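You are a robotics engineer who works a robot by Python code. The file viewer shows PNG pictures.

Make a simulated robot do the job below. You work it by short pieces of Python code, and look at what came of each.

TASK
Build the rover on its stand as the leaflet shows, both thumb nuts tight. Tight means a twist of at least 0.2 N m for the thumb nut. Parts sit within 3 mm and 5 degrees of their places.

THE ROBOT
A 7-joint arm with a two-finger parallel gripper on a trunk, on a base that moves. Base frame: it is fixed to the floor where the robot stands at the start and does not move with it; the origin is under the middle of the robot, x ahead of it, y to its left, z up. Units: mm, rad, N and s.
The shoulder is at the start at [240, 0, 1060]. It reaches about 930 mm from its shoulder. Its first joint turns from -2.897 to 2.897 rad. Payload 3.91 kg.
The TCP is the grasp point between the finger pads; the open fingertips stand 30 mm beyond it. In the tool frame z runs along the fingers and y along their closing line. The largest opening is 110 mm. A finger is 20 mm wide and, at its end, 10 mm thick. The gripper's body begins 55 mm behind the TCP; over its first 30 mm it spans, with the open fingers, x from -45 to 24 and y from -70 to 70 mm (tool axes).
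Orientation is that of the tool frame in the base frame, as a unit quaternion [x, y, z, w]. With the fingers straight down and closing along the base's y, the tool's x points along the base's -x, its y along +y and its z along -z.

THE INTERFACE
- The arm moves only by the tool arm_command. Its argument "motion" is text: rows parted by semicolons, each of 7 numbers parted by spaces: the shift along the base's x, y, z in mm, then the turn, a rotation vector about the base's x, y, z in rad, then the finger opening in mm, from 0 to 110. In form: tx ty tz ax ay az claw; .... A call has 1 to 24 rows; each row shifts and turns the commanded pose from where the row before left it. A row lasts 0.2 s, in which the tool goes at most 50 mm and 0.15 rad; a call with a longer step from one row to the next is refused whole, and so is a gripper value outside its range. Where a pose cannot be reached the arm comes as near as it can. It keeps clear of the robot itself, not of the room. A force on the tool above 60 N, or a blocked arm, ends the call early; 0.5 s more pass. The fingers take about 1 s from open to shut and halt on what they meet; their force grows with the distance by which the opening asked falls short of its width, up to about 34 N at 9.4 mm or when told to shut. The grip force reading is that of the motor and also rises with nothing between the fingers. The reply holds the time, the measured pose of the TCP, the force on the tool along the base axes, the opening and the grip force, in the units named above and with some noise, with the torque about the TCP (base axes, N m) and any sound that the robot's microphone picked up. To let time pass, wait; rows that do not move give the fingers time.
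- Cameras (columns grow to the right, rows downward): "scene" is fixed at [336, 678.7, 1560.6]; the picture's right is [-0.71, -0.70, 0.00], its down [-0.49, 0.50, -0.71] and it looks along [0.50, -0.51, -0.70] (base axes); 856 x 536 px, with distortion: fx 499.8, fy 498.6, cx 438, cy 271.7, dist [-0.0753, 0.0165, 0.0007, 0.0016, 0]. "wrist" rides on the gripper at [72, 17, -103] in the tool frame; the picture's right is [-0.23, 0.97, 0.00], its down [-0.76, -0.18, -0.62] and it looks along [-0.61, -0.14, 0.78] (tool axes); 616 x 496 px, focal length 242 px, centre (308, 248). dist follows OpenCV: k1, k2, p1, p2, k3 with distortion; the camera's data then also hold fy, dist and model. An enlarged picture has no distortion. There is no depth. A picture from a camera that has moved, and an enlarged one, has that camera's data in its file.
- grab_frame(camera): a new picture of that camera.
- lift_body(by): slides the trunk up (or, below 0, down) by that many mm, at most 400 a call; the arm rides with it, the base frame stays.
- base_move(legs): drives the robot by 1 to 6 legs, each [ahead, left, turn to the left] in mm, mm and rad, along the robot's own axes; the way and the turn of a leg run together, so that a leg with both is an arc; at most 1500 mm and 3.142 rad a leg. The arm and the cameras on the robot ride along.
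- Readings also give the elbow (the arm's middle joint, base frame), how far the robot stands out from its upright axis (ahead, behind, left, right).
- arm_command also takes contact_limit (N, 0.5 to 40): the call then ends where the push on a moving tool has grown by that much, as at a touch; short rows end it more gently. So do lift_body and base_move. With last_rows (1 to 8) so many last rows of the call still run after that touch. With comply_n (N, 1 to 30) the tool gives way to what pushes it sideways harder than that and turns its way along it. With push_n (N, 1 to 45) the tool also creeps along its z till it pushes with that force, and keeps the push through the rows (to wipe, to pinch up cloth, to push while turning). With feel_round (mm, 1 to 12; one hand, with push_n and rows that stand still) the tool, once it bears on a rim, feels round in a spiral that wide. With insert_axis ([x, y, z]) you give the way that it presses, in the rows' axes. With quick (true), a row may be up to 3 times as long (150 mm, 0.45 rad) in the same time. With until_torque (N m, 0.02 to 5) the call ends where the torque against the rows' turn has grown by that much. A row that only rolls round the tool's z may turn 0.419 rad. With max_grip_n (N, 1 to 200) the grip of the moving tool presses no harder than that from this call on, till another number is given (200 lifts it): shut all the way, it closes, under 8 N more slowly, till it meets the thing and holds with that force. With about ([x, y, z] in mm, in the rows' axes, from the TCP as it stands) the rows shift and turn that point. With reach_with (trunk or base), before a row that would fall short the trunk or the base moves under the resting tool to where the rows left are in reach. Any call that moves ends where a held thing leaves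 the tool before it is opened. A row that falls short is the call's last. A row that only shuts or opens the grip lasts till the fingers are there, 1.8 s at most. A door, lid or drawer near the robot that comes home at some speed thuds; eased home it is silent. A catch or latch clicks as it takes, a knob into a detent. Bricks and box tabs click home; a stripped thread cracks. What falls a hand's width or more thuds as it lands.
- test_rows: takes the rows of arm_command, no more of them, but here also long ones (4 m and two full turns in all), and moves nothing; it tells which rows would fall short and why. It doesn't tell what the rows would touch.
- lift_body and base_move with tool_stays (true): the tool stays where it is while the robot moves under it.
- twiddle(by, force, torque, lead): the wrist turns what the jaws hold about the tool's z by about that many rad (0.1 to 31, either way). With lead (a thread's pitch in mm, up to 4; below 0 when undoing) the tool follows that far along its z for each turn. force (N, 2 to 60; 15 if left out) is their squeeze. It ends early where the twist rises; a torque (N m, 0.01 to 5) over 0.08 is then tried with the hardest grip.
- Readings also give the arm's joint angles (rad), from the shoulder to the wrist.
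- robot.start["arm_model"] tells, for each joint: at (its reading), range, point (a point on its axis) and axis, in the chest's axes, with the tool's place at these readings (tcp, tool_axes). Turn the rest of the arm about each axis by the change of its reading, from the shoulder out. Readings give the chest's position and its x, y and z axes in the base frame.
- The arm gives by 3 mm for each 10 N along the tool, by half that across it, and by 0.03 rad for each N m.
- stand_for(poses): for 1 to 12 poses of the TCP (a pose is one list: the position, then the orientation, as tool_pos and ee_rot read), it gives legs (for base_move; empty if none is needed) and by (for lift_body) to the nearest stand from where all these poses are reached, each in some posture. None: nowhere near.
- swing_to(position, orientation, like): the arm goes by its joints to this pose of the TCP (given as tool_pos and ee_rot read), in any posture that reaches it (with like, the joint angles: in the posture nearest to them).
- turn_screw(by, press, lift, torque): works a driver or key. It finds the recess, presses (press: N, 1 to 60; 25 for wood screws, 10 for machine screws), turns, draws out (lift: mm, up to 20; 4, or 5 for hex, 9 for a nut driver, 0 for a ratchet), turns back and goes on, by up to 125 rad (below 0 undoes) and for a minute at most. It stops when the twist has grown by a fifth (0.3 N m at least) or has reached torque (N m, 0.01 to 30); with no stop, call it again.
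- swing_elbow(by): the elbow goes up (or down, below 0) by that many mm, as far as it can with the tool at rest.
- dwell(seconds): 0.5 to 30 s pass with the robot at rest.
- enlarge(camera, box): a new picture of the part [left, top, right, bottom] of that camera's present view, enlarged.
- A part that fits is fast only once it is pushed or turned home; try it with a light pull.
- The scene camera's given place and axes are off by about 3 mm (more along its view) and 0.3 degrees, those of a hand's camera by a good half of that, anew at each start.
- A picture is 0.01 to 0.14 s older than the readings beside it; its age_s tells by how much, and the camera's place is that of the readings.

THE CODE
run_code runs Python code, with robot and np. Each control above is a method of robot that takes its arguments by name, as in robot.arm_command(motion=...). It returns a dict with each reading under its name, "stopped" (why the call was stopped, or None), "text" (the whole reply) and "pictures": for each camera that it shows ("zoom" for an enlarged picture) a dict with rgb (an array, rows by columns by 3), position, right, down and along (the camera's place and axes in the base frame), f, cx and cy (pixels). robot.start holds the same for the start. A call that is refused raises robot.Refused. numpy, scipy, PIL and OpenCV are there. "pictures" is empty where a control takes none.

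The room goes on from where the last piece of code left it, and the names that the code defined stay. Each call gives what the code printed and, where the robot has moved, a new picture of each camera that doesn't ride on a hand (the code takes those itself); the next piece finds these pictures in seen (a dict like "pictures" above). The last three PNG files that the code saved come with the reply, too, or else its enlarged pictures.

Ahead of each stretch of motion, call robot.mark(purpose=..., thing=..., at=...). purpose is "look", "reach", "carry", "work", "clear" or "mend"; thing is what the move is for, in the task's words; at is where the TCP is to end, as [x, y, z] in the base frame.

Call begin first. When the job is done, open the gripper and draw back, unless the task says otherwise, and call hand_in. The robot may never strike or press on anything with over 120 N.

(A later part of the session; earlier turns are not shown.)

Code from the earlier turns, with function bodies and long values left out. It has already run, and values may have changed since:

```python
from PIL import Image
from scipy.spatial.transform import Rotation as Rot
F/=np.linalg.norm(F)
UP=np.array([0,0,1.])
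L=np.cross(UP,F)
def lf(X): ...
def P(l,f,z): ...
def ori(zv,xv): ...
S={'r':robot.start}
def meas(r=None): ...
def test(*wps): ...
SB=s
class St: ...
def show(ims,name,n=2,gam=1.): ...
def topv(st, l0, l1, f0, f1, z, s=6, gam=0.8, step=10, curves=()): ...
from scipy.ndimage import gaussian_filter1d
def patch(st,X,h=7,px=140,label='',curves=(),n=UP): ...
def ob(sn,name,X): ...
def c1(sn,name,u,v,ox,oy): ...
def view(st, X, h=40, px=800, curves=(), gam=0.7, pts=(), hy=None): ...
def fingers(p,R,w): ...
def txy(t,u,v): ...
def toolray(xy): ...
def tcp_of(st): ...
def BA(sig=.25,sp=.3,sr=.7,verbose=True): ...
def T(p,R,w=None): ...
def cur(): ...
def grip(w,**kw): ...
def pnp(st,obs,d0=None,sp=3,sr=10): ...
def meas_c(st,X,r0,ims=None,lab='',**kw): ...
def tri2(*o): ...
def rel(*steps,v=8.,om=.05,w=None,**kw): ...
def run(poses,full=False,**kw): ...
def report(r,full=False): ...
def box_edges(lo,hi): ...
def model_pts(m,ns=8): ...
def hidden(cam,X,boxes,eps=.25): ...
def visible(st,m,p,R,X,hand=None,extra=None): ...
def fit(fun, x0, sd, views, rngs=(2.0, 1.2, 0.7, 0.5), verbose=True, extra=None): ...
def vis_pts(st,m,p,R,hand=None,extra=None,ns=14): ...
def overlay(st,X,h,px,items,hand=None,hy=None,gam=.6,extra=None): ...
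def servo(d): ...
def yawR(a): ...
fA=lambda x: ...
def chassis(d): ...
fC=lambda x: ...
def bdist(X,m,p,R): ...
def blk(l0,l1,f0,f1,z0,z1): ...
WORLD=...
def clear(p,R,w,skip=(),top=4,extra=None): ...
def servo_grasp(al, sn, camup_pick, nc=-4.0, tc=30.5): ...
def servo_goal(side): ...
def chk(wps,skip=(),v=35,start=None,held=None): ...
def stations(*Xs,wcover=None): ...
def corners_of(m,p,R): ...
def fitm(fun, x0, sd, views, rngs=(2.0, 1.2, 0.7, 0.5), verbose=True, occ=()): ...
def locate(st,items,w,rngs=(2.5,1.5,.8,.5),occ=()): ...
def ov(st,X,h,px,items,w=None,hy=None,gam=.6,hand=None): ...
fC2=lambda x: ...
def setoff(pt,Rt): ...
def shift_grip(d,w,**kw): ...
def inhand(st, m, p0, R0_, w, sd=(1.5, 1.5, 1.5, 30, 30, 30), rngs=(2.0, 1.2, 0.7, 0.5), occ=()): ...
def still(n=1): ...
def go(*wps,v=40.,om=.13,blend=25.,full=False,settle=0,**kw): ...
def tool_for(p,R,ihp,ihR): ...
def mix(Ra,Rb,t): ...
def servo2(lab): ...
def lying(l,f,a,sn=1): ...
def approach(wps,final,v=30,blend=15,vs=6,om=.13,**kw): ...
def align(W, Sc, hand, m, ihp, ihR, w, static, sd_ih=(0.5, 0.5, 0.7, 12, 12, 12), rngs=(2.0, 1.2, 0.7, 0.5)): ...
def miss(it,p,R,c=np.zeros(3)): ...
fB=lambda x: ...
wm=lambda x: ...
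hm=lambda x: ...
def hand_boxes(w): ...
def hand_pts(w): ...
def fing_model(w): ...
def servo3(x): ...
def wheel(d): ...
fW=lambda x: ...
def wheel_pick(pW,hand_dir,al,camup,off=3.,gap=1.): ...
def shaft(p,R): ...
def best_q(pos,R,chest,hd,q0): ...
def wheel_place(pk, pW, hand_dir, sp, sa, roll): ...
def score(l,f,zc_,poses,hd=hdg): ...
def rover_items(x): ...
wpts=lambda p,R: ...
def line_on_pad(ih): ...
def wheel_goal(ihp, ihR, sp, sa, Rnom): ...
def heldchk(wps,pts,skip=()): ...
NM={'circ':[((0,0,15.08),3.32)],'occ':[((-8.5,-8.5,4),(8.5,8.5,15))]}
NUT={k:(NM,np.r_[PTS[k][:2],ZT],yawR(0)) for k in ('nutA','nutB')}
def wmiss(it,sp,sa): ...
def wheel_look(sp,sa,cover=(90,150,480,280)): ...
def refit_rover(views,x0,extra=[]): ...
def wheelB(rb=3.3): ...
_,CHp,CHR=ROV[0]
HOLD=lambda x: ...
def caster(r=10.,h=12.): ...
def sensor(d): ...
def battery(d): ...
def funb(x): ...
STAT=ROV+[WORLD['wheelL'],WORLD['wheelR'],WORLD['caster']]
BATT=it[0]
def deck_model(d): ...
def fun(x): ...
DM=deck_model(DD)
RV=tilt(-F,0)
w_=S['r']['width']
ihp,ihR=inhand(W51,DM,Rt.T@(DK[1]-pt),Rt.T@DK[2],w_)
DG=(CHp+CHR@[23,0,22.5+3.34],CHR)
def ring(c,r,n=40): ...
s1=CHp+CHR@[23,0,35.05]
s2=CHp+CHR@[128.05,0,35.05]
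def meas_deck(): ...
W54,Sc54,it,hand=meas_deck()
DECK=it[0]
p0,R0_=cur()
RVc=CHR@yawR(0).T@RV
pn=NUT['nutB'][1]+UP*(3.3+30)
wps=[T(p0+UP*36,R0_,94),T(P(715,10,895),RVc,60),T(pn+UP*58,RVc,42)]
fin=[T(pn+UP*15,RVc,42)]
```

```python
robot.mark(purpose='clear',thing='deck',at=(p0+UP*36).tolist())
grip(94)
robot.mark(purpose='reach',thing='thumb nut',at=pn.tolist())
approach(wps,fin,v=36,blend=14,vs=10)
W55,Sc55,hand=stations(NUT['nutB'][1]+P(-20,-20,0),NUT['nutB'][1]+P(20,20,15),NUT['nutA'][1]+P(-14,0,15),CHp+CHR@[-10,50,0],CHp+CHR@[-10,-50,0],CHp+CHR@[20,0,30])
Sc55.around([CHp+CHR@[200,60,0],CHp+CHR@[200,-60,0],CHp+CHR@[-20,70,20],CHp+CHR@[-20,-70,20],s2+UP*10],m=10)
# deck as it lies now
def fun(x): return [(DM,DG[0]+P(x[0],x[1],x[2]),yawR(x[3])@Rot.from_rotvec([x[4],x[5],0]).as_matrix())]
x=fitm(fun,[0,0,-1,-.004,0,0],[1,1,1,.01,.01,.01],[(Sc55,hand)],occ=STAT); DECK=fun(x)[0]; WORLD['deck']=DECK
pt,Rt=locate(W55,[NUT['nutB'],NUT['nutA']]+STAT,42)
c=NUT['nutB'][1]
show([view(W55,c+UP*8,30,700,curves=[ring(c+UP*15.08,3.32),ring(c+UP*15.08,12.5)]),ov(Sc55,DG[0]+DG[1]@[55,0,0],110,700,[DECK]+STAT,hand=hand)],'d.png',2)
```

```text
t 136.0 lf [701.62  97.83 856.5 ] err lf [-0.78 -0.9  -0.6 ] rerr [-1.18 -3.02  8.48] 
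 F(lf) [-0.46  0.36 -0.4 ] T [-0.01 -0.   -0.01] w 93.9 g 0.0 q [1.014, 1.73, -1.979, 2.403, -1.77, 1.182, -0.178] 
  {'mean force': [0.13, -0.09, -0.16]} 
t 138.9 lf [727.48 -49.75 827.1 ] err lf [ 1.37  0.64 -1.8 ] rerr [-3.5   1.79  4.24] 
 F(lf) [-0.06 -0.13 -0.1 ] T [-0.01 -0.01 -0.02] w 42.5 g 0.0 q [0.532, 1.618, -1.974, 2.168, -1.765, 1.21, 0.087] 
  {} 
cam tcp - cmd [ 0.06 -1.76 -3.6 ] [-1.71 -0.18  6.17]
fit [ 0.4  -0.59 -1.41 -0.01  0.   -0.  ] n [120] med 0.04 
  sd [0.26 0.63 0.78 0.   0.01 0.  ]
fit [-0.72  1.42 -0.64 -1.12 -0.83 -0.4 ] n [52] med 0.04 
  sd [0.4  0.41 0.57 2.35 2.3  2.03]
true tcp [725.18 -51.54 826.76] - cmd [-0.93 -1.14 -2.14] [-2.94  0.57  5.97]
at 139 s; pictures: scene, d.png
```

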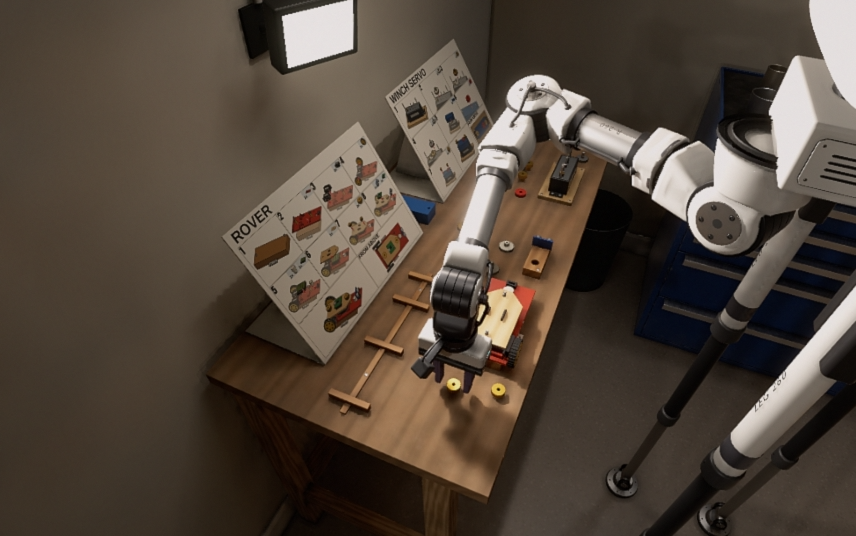

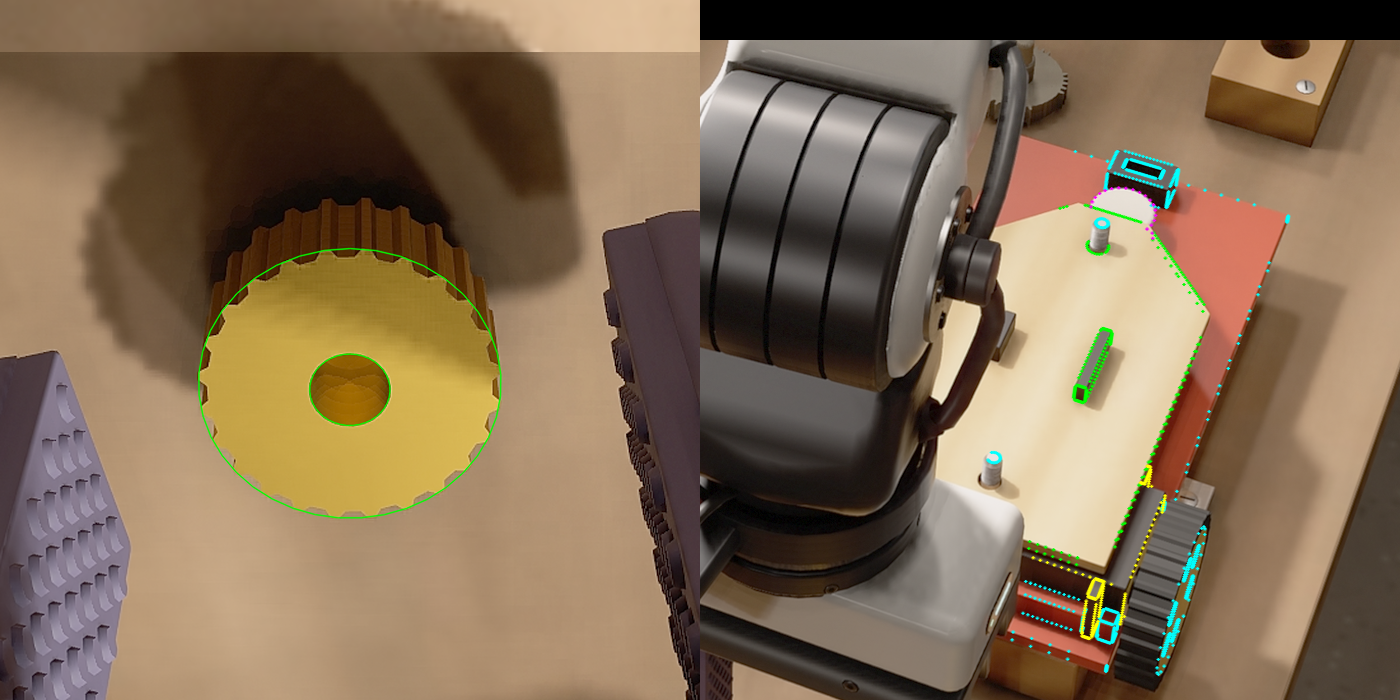

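```python
setoff(pt,Rt)
go(T(pn,RVc,34),v=8,om=.05,blend=2,contact_limit=6)
NM2=dict(NM); NM2.pop('_X',None)
def nut_in_tool(W,guess,w):
    # hole centre of the nut's top face in the tool frame, using both circles
    pt,Rt=tcp_of(W); R0n=Rt.T@yawR(0)
    p,R=inhand(W,NM2,guess,R0n,w,sd=(2,2,.6,1,1,1)); return p,R
W56=St('wrist'); W56.around([NUT['nutB'][1]+P(-22,-22,0),NUT['nutB'][1]+P(22,22,15),NUT['nutA'][1]+UP*15],m=14)
pt,Rt=locate(W56,[NUT['nutB'],NUT['nutA']],34); print('nut in tool',Rt.T@(NUT['nutB'][1]-pt))
show([view(W56,c+UP*8,30,700,curves=[ring(c+UP*15.08,3.32),ring(c+UP*15.08,12.5)]+fingers(pt,Rt,S['r']['width']))],'d.png',1)
```

```text
t 140.4 lf [723.92 -51.34 816.1 ] err lf [-1.83 -0.99  0.66] rerr [-3.44  3.36  1.71] 
 F(lf) [-0.03  0.63 -0.3 ] T [ 0.02 -0.02  0.01] w 34.4 g 0.0 q [0.525, 1.6, -2.0, 2.159, -1.792, 1.199, 0.096] 
  {} 
fit [ 0.86  0.65  0.54 -0.36  0.71  0.02] n [55] med 0.03 
  sd [0.38 0.38 0.53 2.36 2.32 2.01]
true tcp [723.5  -52.04 814.79] - cmd [-2.25 -1.69 -0.65] [-3.06  1.58  3.66]
nut in tool [-0.54  1.35 34.78]
at 140 s; pictures: scene, d.png
```

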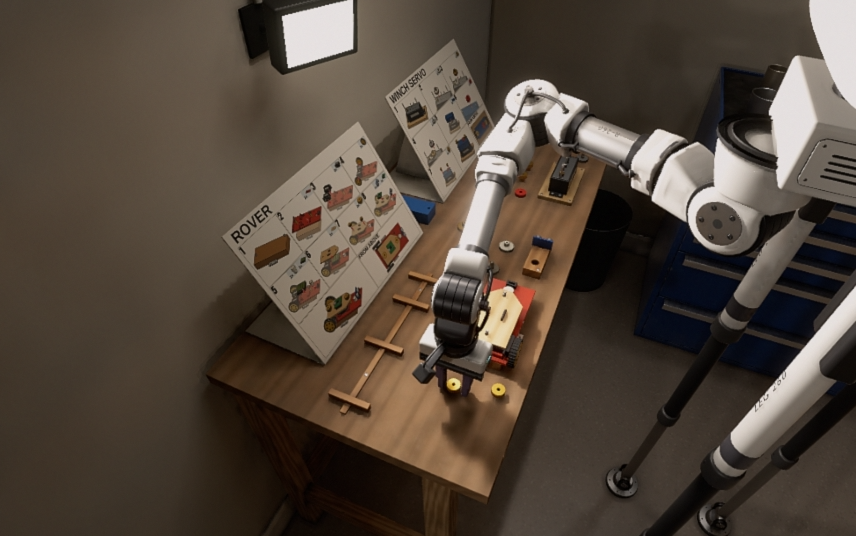

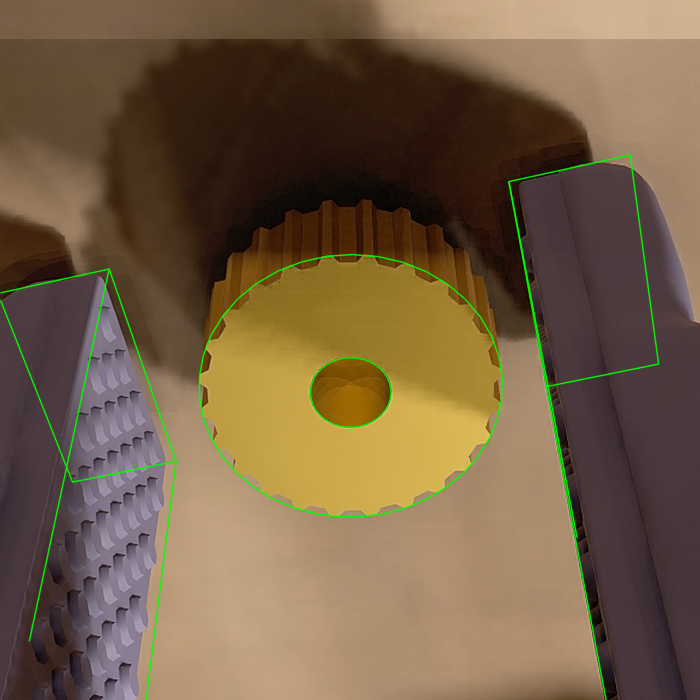

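```python
shift_grip(P(1.0,0.5,-1.2),0,max_grip_n=18)
W57=St('wrist'); W57.around([NUT['nutB'][1]+P(-22,-22,0),NUT['nutB'][1]+P(22,22,15),NUT['nutA'][1]+UP*15],m=14)
w_=S['r']['width']
pt,Rt=locate(W57,[NUT['nutB'],NUT['nutA']],w_); print('nut in tool',Rt.T@(NUT['nutB'][1]-pt))
ihp,ihR=nut_in_tool(W57,Rt.T@(NUT['nutB'][1]-pt),w_); print(ihp)
c=pt+Rt@ihp
show([view(W57,c+UP*8,30,700,curves=[ring(c+UP*15.08,3.32),ring(c+UP*15.08,12.5)]+fingers(pt,Rt,S['r']['width']))],'d.png',1)
```

```text
t 141.5 lf [725.13 -50.34 814.2 ] err lf [-1.61 -0.49 -0.04] rerr [-3.44  3.36  4.49] 
 F(lf) [ 0.54 -0.01  1.  ] T [ 0.    0.   -0.02] w 23.8 g 16.5 q [0.527, 1.6, -2.0, 2.155, -1.791, 1.197, 0.089] 
  {} 
fit [-0.06 -0.32  0.98  0.2   0.54 -0.56] n [54] med 0.04 
  sd [0.38 0.38 0.57 2.36 2.33 2.04]
true tcp [724.85 -51.26 814.62] - cmd [-1.89 -1.41  0.38] [-1.34  1.    5.82]
nut in tool [ 0.18 -0.04 34.62]
fit [-0.01  0.05 -0.02  0.   -0.   -0.  ] n [28] med 0.04 
  sd [0.39 0.2  0.59 1.   1.   1.  ]
[ 0.17  0.01 34.59]
at 142 s; pictures: scene, d.png
```

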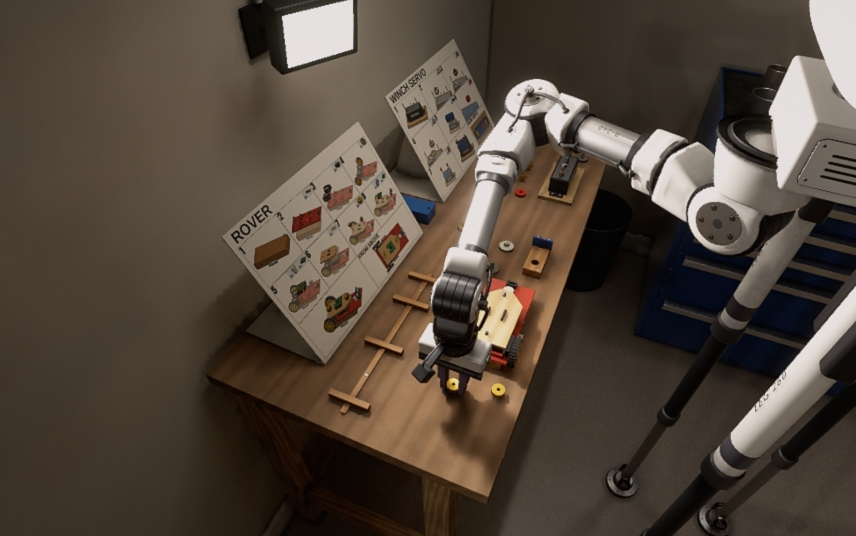

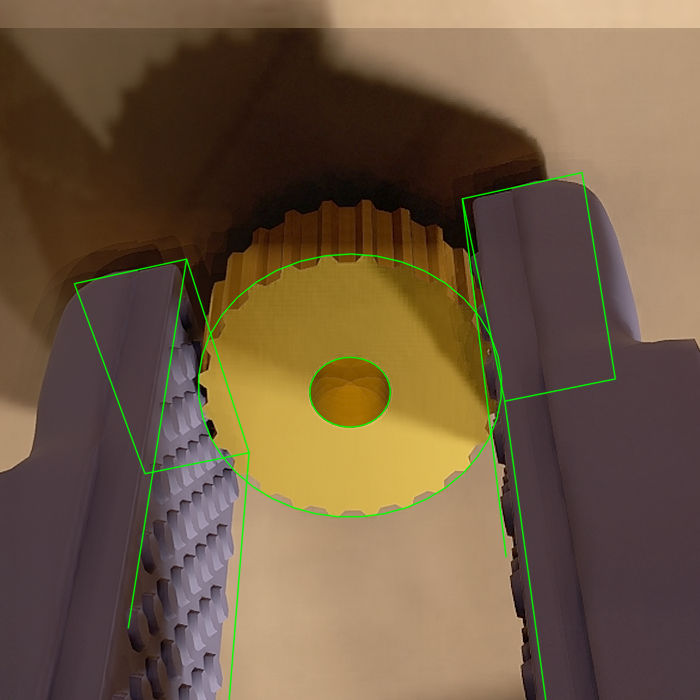

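```python
S['off']=P(-1.3,-0.3,0.0); S['roff']=np.array([-1,-1,7])/1000
RVc=CHR@yawR(0).T@RV
Rt_=RVc; pt_=s1-Rt_@ihp
p0,R0_=cur()
wps=[T(p0+UP*45,R0_),T(P(712,-10,893),Rt_),T(pt_+UP*19,Rt_)]
fin=[T(pt_+UP*4,Rt_)]
pts=np.array([ihp+ihR@[12.5*np.cos(a),12.5*np.sin(a),0] for a in np.linspace(0,6.28,16)]+[ihp])
heldchk(wps,pts,skip=('nutB','table'))
chk(wps+fin,skip=('nutB','table'),start=(S['cp'],S['cR'],24))
robot.mark(purpose='carry',thing='thumb nut',at=pt_.tolist())
approach(wps,fin,v=34,blend=14,vs=6)
STAT2=STAT+[DECK,BATT]
def meas_nut(s,sd=(.25,.15,.4,1,1,1)):
    W,Sc,hand=stations(CHp+CHR@[-20,66,20],CHp+CHR@[-20,-66,20],CHp+CHR@[190,50,0],CHp+CHR@[190,-50,0],s+UP*30,CHp+CHR@[0,42,45],CHp+CHR@[0,-42,45])
    it,hand=align(W,Sc,hand,NM2,ihp,ihR,w_,STAT2,sd_ih=sd)
    d,a=miss(it[0],s,it[0][2]); print('tool z tilt (l,f) mrad',lf(hand[1][:,2])[:2]*1000)
    c=it[0][1]
    show([ov(W,s+UP*5,45,700,it,w=w_),view(Sc,s+UP*5,25,700,curves=[ring(s,2),ring(c+UP*15.08,3.32),ring(c+UP*15.08,12.4),ring(c,6)])],'d.png',2)
    return W,Sc,it,hand,d
W58,Sc58,it,hand,d=meas_nut(s1)
```

```text
held clearance (18.1, 'chassis', [705.0, 34.0, 896.0])
min clearance (12.2, 'chassis', [-1.0, 12.0, 30.0], [702.0, 51.0, 882.0])
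t 144.0 lf [702.43  51.84 880.9 ] err lf [ 0.27  1.09 -0.69] rerr [-1.5   1.78  5.52] 
 F(lf) [ 0.46  1.03 -0.5 ] T [-0.04  0.   -0.03] w 23.7 g 16.2 q [0.88, 1.731, -1.915, 2.393, -1.714, 1.218, -0.063] 
  {} 
cam tcp - cmd [ 0.57 -0.21 -0.15] [-0.34 -0.26  5.88]
fit [-0.87 -0.49  1.65  0.14 -0.98 -0.46 -0.02 -0.   -0.07 -0.    0.01 -0.  ] n [549, 608] med 0.15 
  sd [0.38 0.35 0.23 2.03 1.98 1.29 0.18 0.1  0.28 1.   1.   1.  ]
true tcp - cmd [-0.54  0.17 -1.76] [-0.34  0.8   5.64]
part - goal (l,f,z) [0.7  0.45 2.32] rot (l,f,z) mrad [0. 0. 0.]
tool z tilt (l,f) mrad [-1.45 -1.26]
at 144 s; pictures: scene, d.png
```

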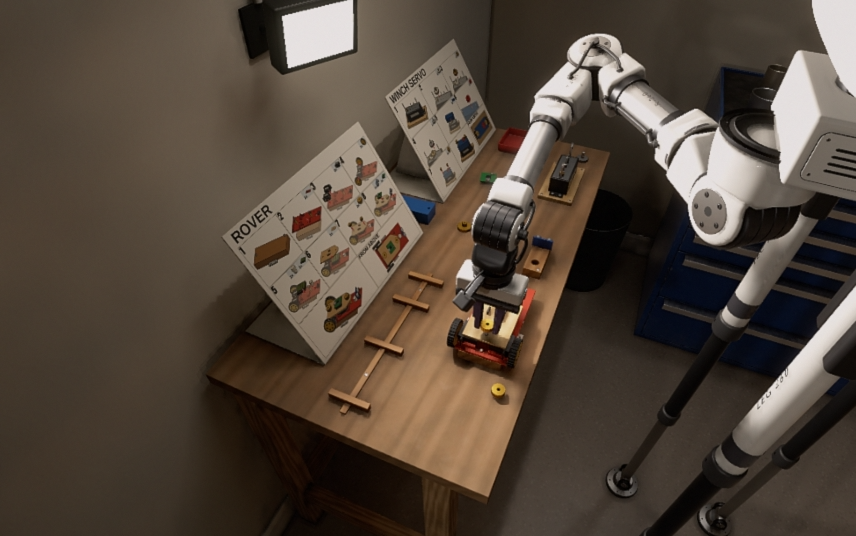

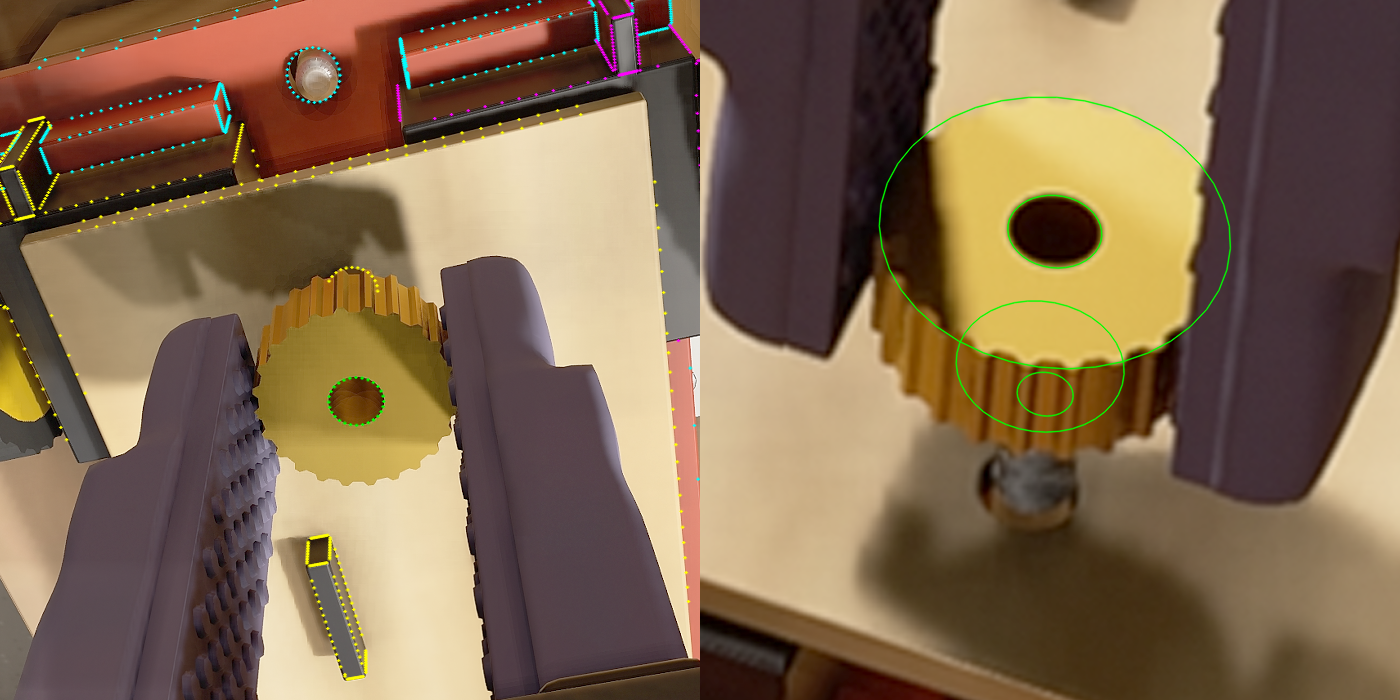

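```python
rel(P(-0.6,-0.2,-1.2),P(0,0,-8),v=1.8,contact_limit=4)
W59,Sc59,it,hand,d=meas_nut(s1)
```

```text
t 146.1 lf [701.26  51.82 872.6 ] err lf [-0.3   1.26 -0.  ] rerr [0.14 0.64 5.52] 
 F(lf) [ 2.74 -0.98 -1.9 ] T [-0.01  0.14  0.02] w 23.7 g 16.5 q [0.873, 1.719, -1.937, 2.391, -1.744, 1.211, -0.052] 
  {'stopped in row 7': "the force on the tool changed by as much as was asked; the commanded pose now lies on the row's line, as far along as the tool got"} stopped in row 7: the force on the tool changed by as much as was asked; the commanded pose now lies on the row's line, as far along as the tool got
cam tcp - cmd [-1.51 -1.52 -0.2 ] [ 1.94 -2.38  6.4 ]
fit [ 0.86  0.36  1.42 -0.77  0.65 -1.26  0.03 -0.01  0.07 -0.   -0.   -0.  ] n [538, 570] med 0.15 
  sd [0.38 0.35 0.22 2.08 2.05 1.35 0.18 0.1  0.28 1.   1.   1.  ]
true tcp - cmd [-0.89 -0.09 -1.03] [ 1.14 -2.21  7.79]
part - goal (l,f,z) [-0.13 -0.07 -6.1 ] rot (l,f,z) mrad [0. 0. 0.]
tool z tilt (l,f) mrad [ 1.89 -1.57]
at 146 s; pictures: scene, d.png
```

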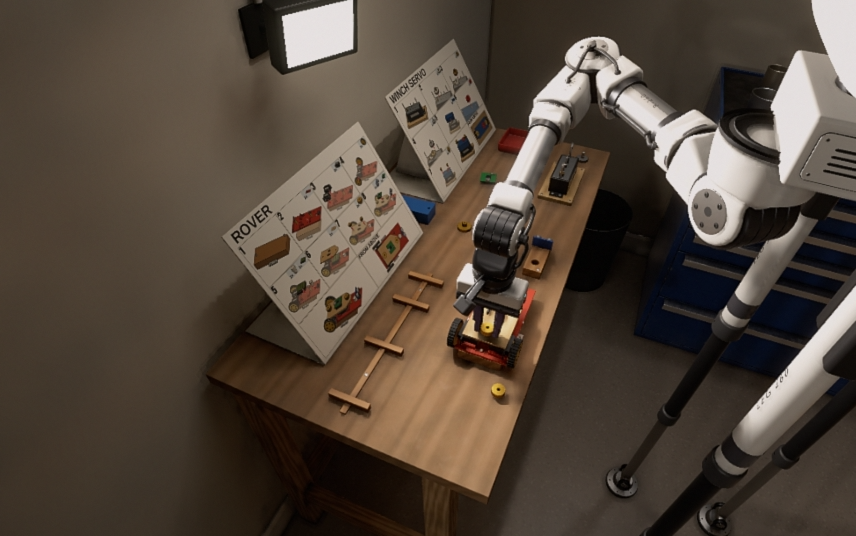

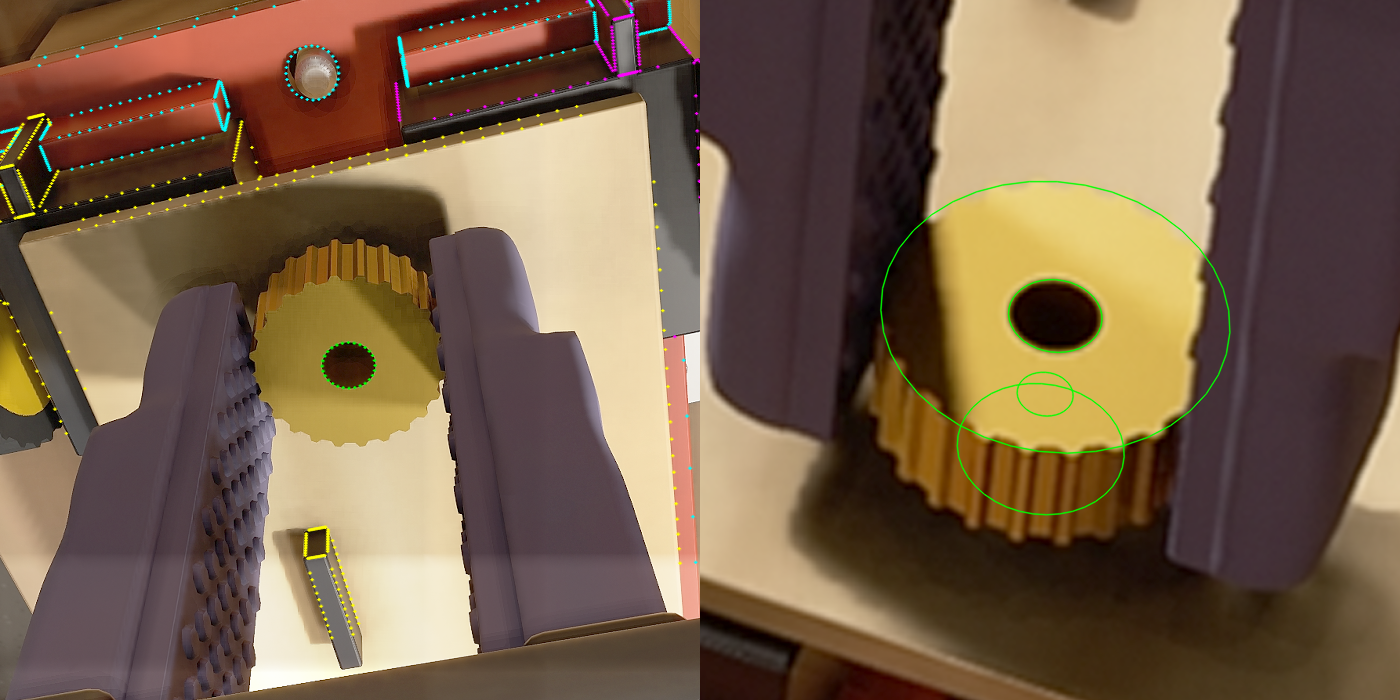

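```python
robot.mark(purpose='work',thing='thumb nut',at=(hand[0]-UP*4).tolist())
grip(0,max_grip_n=200)
before=meas(S['r'])
r=robot.twiddle(by=31,force=15,torque=0.3,lead=1.0)
print(r['text'])
after=meas(r); print(lf(after[0]-before[0]),Rot.from_matrix(after[1]@before[1].T).as_rotvec())
```

```text
t 146.9 lf [700.89  51.67 873.1 ] err lf [-0.68  1.12  0.5 ] rerr [ 0.01 -6.57  8.3 ] 
 F(lf) [ 4.11  1.58 -1.7 ] T [0.   0.18 0.02] w 23.5 g 32.3 q [0.869, 1.721, -1.937, 2.395, -1.745, 1.215, -0.045] 
  {'mean force': [3.72, 1.41, -2.51]} 
time: 206.2
tool_pos: [671.7, 204.4, 875.3]
ee_rot: [0.907, -0.42, 0.0, -0.008]
contact_force: [0.4, 0.6, -0.3]
mean force: [0.09, 0.18, 0.03]
ft_torque: [0.0, -0.01, -0.01]
width: 37.8
grip_force: 0.1
joint angles: [0.908, 1.658, -1.899, 2.4, -1.766, 1.274, 2.733]
elbow: [737.5, -136.1, 1189.3]
trunk travel left (down, up): [-684.0, -1.0]
robot x, y, heading: [188.4, -65.2, 0.354]
stands out: [607.0, 340.0, 340.0, 340.0]
chest position: [319.0, -13.0, 1168.8]
chest axes: [[0.936, 0.352, 0.0], [-0.352, 0.936, 0.0], [0.0, 0.0, 1.0]]
fingers rolled: 18.5
strokes: 7
[-0.64 -0.57  2.2 ] [ 0.02  0.02 -2.8 ]
at 206 s; pictures: scene
```

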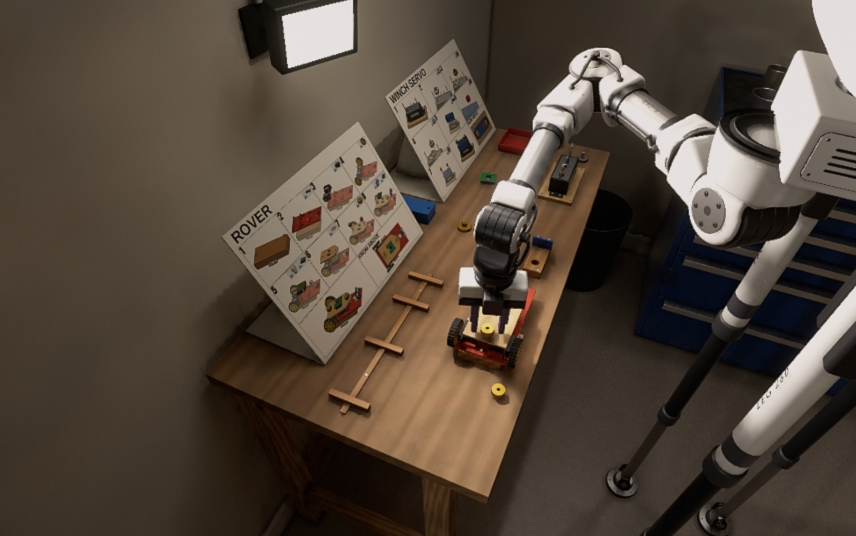

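```python
print({k:v for k,v in r.items() if k not in('text','pictures')})
def sync(r):
    p,R=meas(r); S['r']=r; S['cp']=p.copy(); S['cR']=R.copy(); S['w']=r['width']
sync(r)
def look_nut(s,z0):
    W,Sc,hand=stations(CHp+CHR@[-20,66,20],CHp+CHR@[-20,-66,20],CHp+CHR@[190,50,0],CHp+CHR@[190,-50,0],s+UP*30,CHp+CHR@[0,42,45],CHp+CHR@[0,-42,45])
    def fun(x):
        W.d=x[:6].copy(); return [(NM2,s+P(x[6],x[7],x[8]),yawR(0))]+STAT2
    x=fitm(fun,np.r_[np.zeros(8),z0],[1.2]*3+[2.5]*3+[.4,.4,3],[(W,(0,0,hand[2])),(Sc,hand)],(2.5,1.5,.8,.5))
    it=fun(x); pt,Rt=tcp_of(W); c=it[0][1]
    print('nut bottom',lf(c),'rel stud tip',x[6:],'true tcp',lf(pt),'nut in tool',Rt.T@(c-pt),'tilt',lf(Rt[:,2])[:2]*1000)
    show([ov(W,s+UP*5,45,700,it,w=hand[2]),view(Sc,s+UP*0,25,700,curves=[ring(c+UP*15.08,3.32),ring(c+UP*15.08,12.4)])],'d.png',2)
    return W,Sc,it,(pt,Rt,hand[2])
W60,Sc60,it,hand=look_nut(s1,-8)
```

```text
{'stopped': None, 'time': 206.2, 'tool_pos': [671.7, 204.4, 875.3], 'ee_rot': [0.907, -0.42, 0.0, -0.008], 'contact_force': [0.4, 0.6, -0.3], 'mean force': [0.09, 0.18, 0.03], 'ft_torque': [0.0, -0.01, -0.01], 'width': 37.8, 'grip_force': 0.1, 'joint angles': [0.908, 1.658, -1.899, 2.4, -1.766, 1.274, 2.733], 'elbow': [737.5, -136.1, 1189.3], 'trunk travel left (down, up)': [-684.0, -1.0], 'robot x, y, heading': [188.4, -65.2, 0.354], 'stands out': [607.0, 340.0, 340.0, 340.0], 'chest position': [319.0, -13.0, 1168.8], 'chest axes': [[0.936, 0.352, 0.0], [-0.352, 0.936, 0.0], [0.0, 0.0, 1.0]], 'fingers rolled': 18.5, 'strokes': 7}
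cam tcp - cmd [ 1.57 -0.11  0.32] [-1.57  2.48 -1.07]
fit [ 0.56  0.21  1.33  0.13  2.52 -1.49  0.2   0.08 -8.57] n [300, 527] med 0.15 
  sd [0.35 0.39 0.33 2.25 2.   1.94 0.18 0.2  0.3 ]
nut bottom [701.07  50.36 834.43] rel stud tip [ 0.2   0.08 -8.57] true tcp [700.86  50.1  874.7 ] nut in tool [ 0.61  0.31 40.27] tilt [  7.62 -10.31]
at 206 s; pictures: d.png
```

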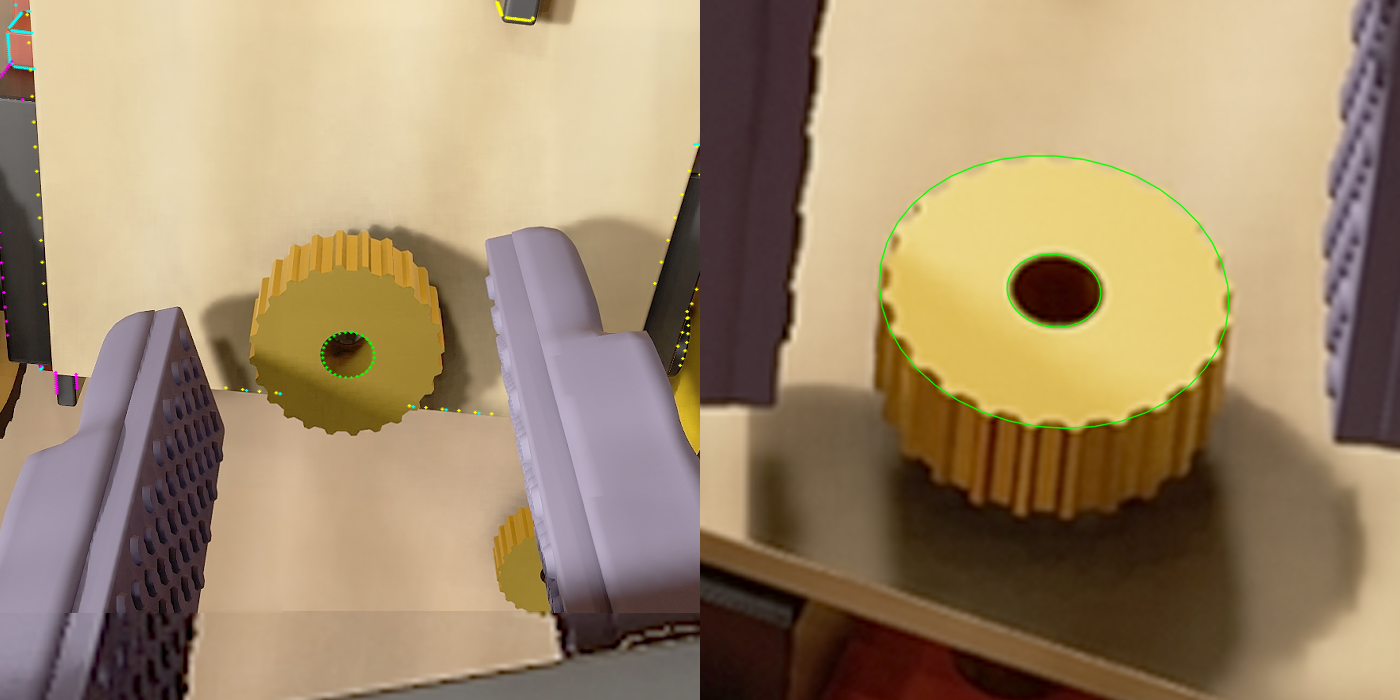

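```python
rows=['0 0 0 0 0 %.3f 35'%a for a in (.2,.4,.4,.4,.4,.4,.4,.2)]+['0 0 -2 0 0 0 33','0 0 -1.5 0 0 0 33']
r=robot.arm_command(motion='; '.join(rows)); sync(r); report(r)
before=meas(r)
r=robot.twiddle(by=20,force=15,torque=0.3,lead=1.0)
print(r['text']); sync(r)
after=meas(r); print(lf(after[0]-before[0]),Rot.from_matrix(after[1]@before[1].T).as_rotvec())
W61,Sc61,it,hand=look_nut(s1,-10)
```

```text
t 208.7 lf [701.23  51.06 873.3 ] err lf [0. 0. 0.] rerr [0. 0. 0.] 
 F(lf) [ 0.07 -0.19  0.4 ] T [-0.01 -0.04  0.01] w 32.6 g 0.1 q [0.82, 1.831, -1.995, 2.382, -1.686, 1.103, -0.047] 
  {} 
time: 272.2
tool_pos: [673.5, 206.2, 878.1]
ee_rot: [0.367, 0.93, -0.009, 0.0]
contact_force: [-0.9, 0.0, -0.6]
mean force: [-0.05, 0.09, 0.12]
ft_torque: [-0.01, 0.03, -0.02]
width: 38.0
grip_force: 0.1
joint angles: [0.806, 1.866, -1.991, 2.379, -1.649, 1.086, -0.503]
elbow: [743.0, -98.5, 1257.1]
trunk travel left (down, up): [-684.0, -1.0]
robot x, y, heading: [188.4, -65.2, 0.354]
stands out: [611.0, 340.0, 340.0, 340.0]
chest position: [319.0, -13.0, 1168.8]
chest axes: [[0.936, 0.352, 0.0], [-0.352, 0.936, 0.0], [0.0, 0.0, 1.0]]
fingers rolled: 11.537
strokes: 7
stopped: it turns too hard, or the strokes slip, at about 0.25 N m
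[ 1.34 -0.98  4.8 ] [-0.    0.01  0.45]
cam tcp - cmd [ 1.01 -1.03 -0.26] [-1.42  3.24 -0.08]
fit [ -1.43   0.4    0.74  -0.48  -0.32  -1.95   0.16  -0.05 -10.26] n [505, 456] med 0.15 
  sd [0.4  0.37 0.22 2.1  2.11 1.42 0.18 0.38 0.76]
nut bottom [701.03  50.24 832.74] rel stud tip [  0.16  -0.05 -10.26] true tcp [702.32  50.18 877.58] nut in tool [ 0.74 -0.22 44.86] tilt [-17.05  14.19]
at 272 s; pictures: scene, d.png
```

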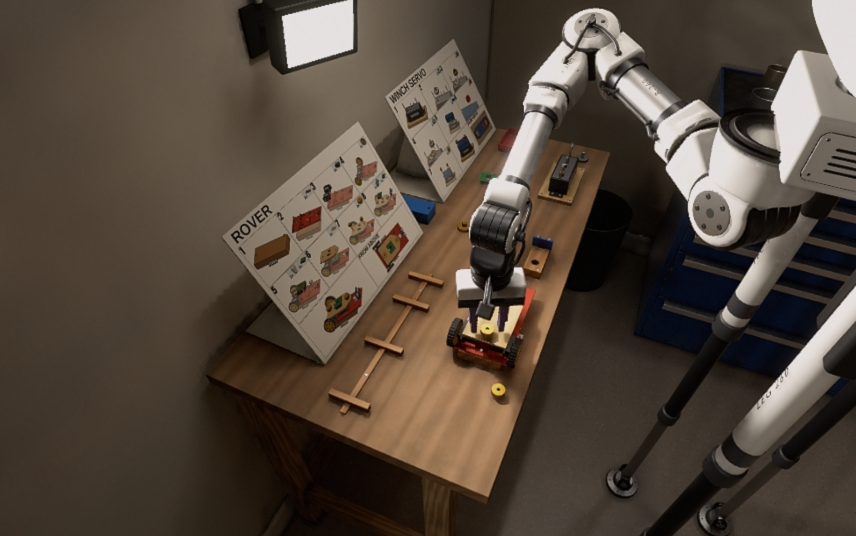

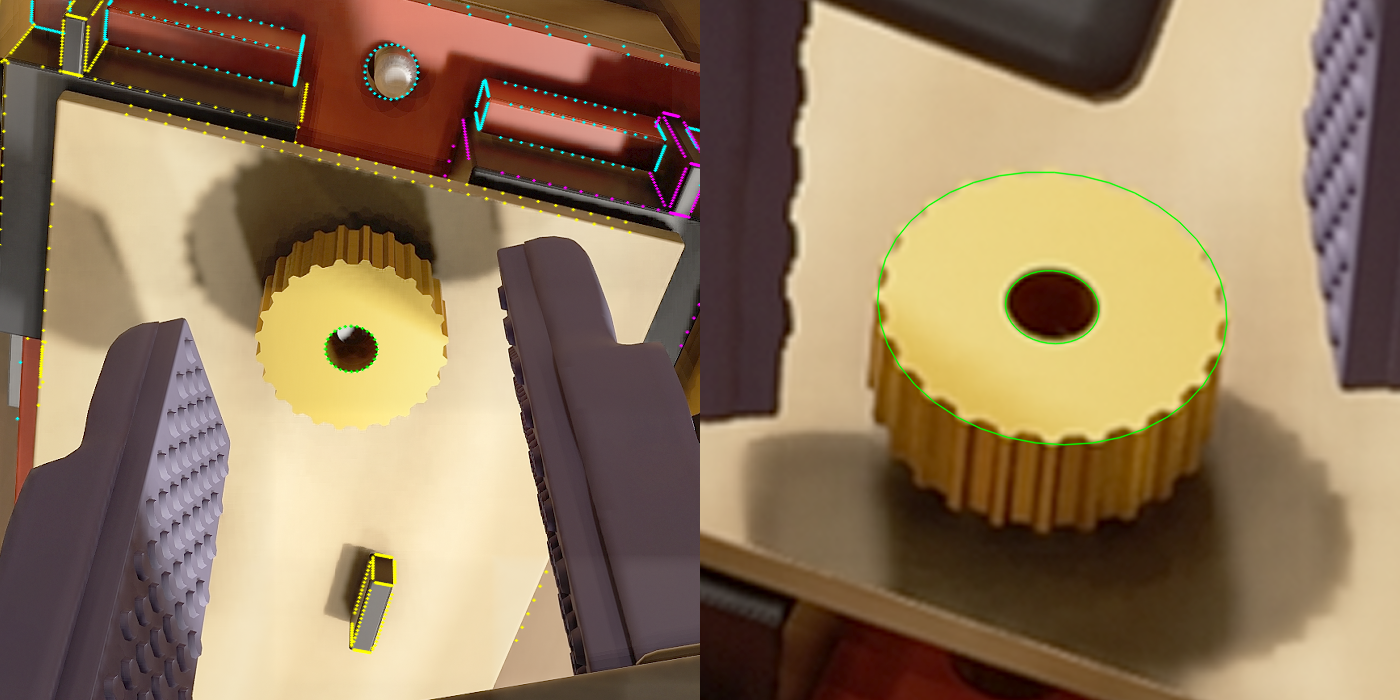

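```python
pt,Rt,_=hand; setoff(pt,Rt)
Rlev=ori(-UP,Rt[:,0]); nb=it[0][1]
go(T(nb+UP*34.3,Rlev,31),v=6,om=.05,blend=2,contact_limit=6)
W=St('wrist'); W.around([s1+P(-45,-30,-10),s1+P(45,-30,-10),s1+P(0,50,-10)],m=14)
pt,Rt=locate(W,[it[0]]+STAT2,31); print('nut in tool',Rt.T@(nb-pt),'tilt',lf(Rt[:,2])[:2]*1000, 'tcp-nut lf',lf(pt+Rt[:,2]*25-nb))
```

```text
t 274.1 lf [702.15  48.95 868.5 ] err lf [ 0.86 -1.19  0.95] rerr [-2.62  4.21 -0.08] 
 F(lf) [-0.24 -0.2  -0.1 ] T [ 0.01 -0.03 -0.02] w 31.0 g 0.2 q [0.806, 1.847, -2.019, 2.384, -1.702, 1.065, -0.482] 
  {} 
fit [-1.19 -0.55  1.07  0.09 -0.66 -1.57] n [470] med 0.11 
  sd [0.36 0.33 0.22 2.08 2.01 1.37]
true tcp [700.85  49.9  867.07] - cmd [-0.45 -0.23 -0.49] [-4.59  6.11 -0.01]
nut in tool [-0.39  0.11 34.33] tilt [-2.48  1.16] tcp-nut lf [-0.25 -0.31  9.33]
at 274 s; pictures: scene, 967_zoom.png, 968_zoom.png, 969_zoom.png
```

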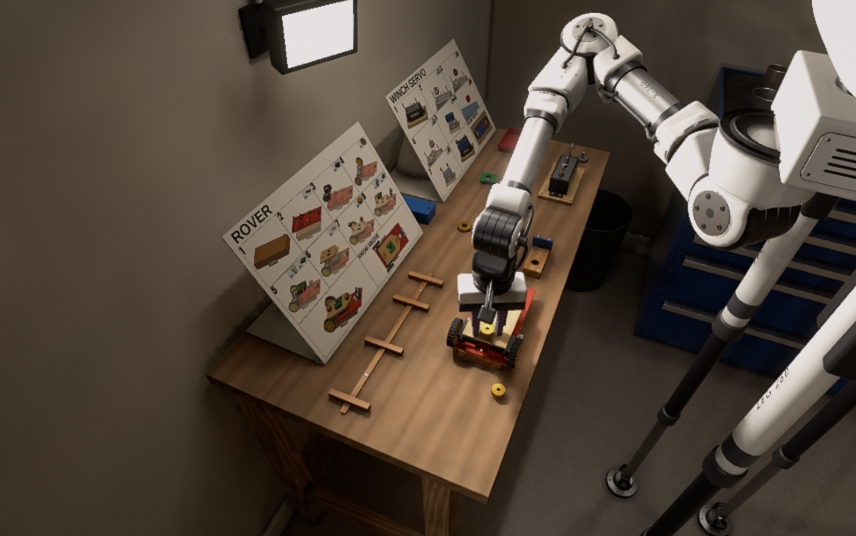

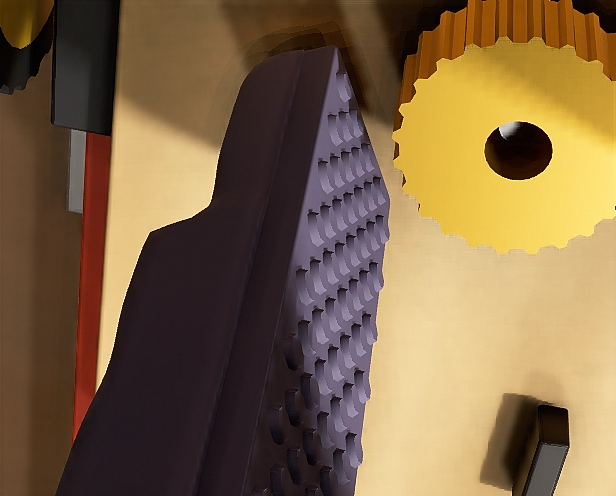

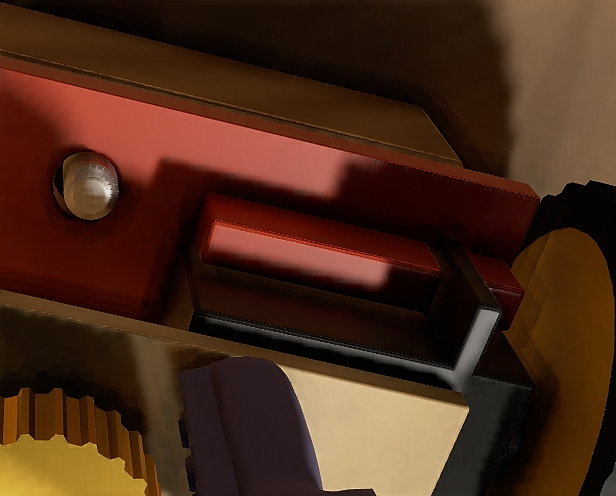

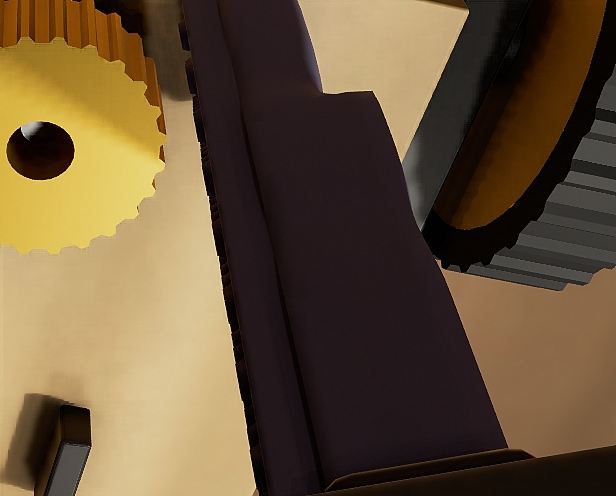

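```python
def teeth(st,c,r=12.0):
    th=np.linspace(0,2*np.pi,720,endpoint=False); X=c+UP*15.08+r*(np.cos(th)[:,None]*F+np.sin(th)[:,None]*L)
    I=st.samp(X).astype(float); y=I[:,0]+I[:,1]-2*I[:,2]; y=y-gaussian_filter1d(y,20,mode='wrap')
    Z=np.fft.rfft(y); k=15+np.argmax(abs(Z[15:40])); return k,-np.angle(Z[k])/k,abs(Z[k])/720
def nutphase(c):
    Sc=St('scene',base=SB).around([c+UP*15],m=14); return teeth(Sc,c),Sc
print('phase',nutphase(nb)[0])
grip(0)
def roll(a,n,**kw):
    r=robot.arm_command(motion='; '.join(['0 0 0 0 0 %.4f %.1f'%(-a,S['w'])]*n),**kw); return r
y0=meas(S['r'])[1]
r=roll(.015,24,until_torque=0.28); print(r['text']); 
print('rolled',Rot.from_matrix(meas(r)[1]@y0.T).as_rotvec())
print('phase',nutphase(nb)[0])
Image.new('RGB',(8,8)).save('d.png')
```

```text
phase (np.int64(24), np.float64(0.07320423919798219), np.float64(16.465411048689774))
t 274.9 lf [702.28  48.89 868.5 ] err lf [ 0.99 -1.25  0.95] rerr [-2.62  4.21 -0.08] 
 F(lf) [-0.01  0.32 -0.9 ] T [-0.02 -0.01  0.01] w 23.4 g 33.7 q [0.806, 1.847, -2.019, 2.384, -1.702, 1.065, -0.482] 
  {'mean force': [0.12, 0.06, 0.14]} 
time: 279.2
tool_pos: [673.5, 206.0, 868.5]
ee_rot: [0.437, 0.9, 0.0, 0.0]
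contact_force: [0.6, -0.6, 0.7]
ft_torque: [0.07, -0.02, -0.04]
width: 23.4
grip_force: 33.8
joint angles: [0.81, 1.838, -2.014, 2.382, -1.705, 1.075, -0.332]
elbow: [744.4, -102.1, 1248.7]
joints allow a turn about the tool's z of: [3.665, -2.618]
trunk travel left (down, up): [-684.0, -1.0]
robot x, y, heading: [188.4, -65.2, 0.354]
stands out: [609.0, 340.0, 340.0, 340.0]
chest position: [319.0, -13.0, 1168.8]
chest axes: [[0.936, 0.352, 0.0], [-0.352, 0.936, 0.0], [0.0, 0.0, 1.0]]
stopped in row 12: the torque grew by the amount asked; the commanded pose is now the measured one
rolled [ 0.    0.   -0.15]
phase (np.int64(23), np.float64(-0.018105539442089594), np.float64(10.887375129363907))
at 279 s; pictures: scene, d.png
```

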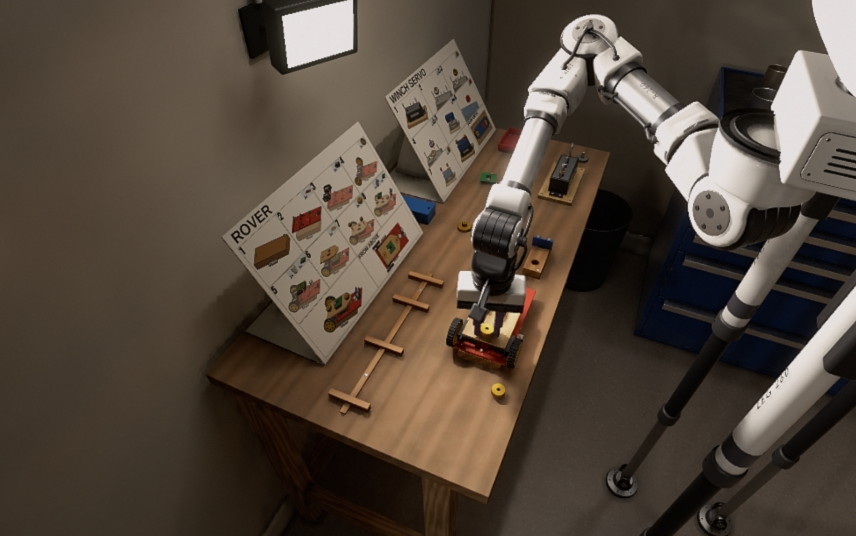

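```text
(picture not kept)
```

```python
sync(r)
def teeth(st,c,r=12.0,k=24):
    th=np.linspace(0,2*np.pi,720,endpoint=False); X=c+UP*15.08+r*(np.cos(th)[:,None]*F+np.sin(th)[:,None]*L)
    I=st.samp(X).astype(float); y=I[:,0]+I[:,1]-2*I[:,2]; y=y-gaussian_filter1d(y,20,mode='wrap')
    Z=np.fft.rfft(y); return round(-np.angle(Z[k])/k,3),round(abs(Z[k])/720,1)
W62=St('wrist'); W62.around([s1+P(-45,-30,-10),s1+P(45,-30,-10),s1+P(0,50,-10)],m=14)
locate(W62,[it[0]]+STAT2,23.4)
Sc62=St('scene',base=SB).around([nb+UP*15],m=20)
print(teeth(W61,nb),teeth(Sc61,nb),teeth(W,nb),'->',teeth(W62,nb),teeth(Sc62,nb))
cu=[ring(nb+UP*15.08,12.4)]
show([topv(s_,685,717,34,66,nb[2]+15.08,s=16,curves=cu) for s_ in (W,W62,Sc61,Sc62)],'d.png',2)
```

```text
fit [-1.45 -0.54  1.8  -0.11  1.23 -5.41] n [497] med 0.12 
  sd [0.36 0.33 0.22 2.08 2.02 1.43]
true tcp [700.97  49.85 867.1 ] - cmd [-1.53 -0.41 -1.4 ] [-2.05  3.32  2.33]
(np.float64(0.077), np.float64(34.5)) (np.float64(0.073), np.float64(14.2)) (np.float64(0.076), np.float64(32.0)) -> (np.float64(-0.078), np.float64(28.9)) (np.float64(-0.099), np.float64(7.0))
at 279 s; pictures: d.png
```

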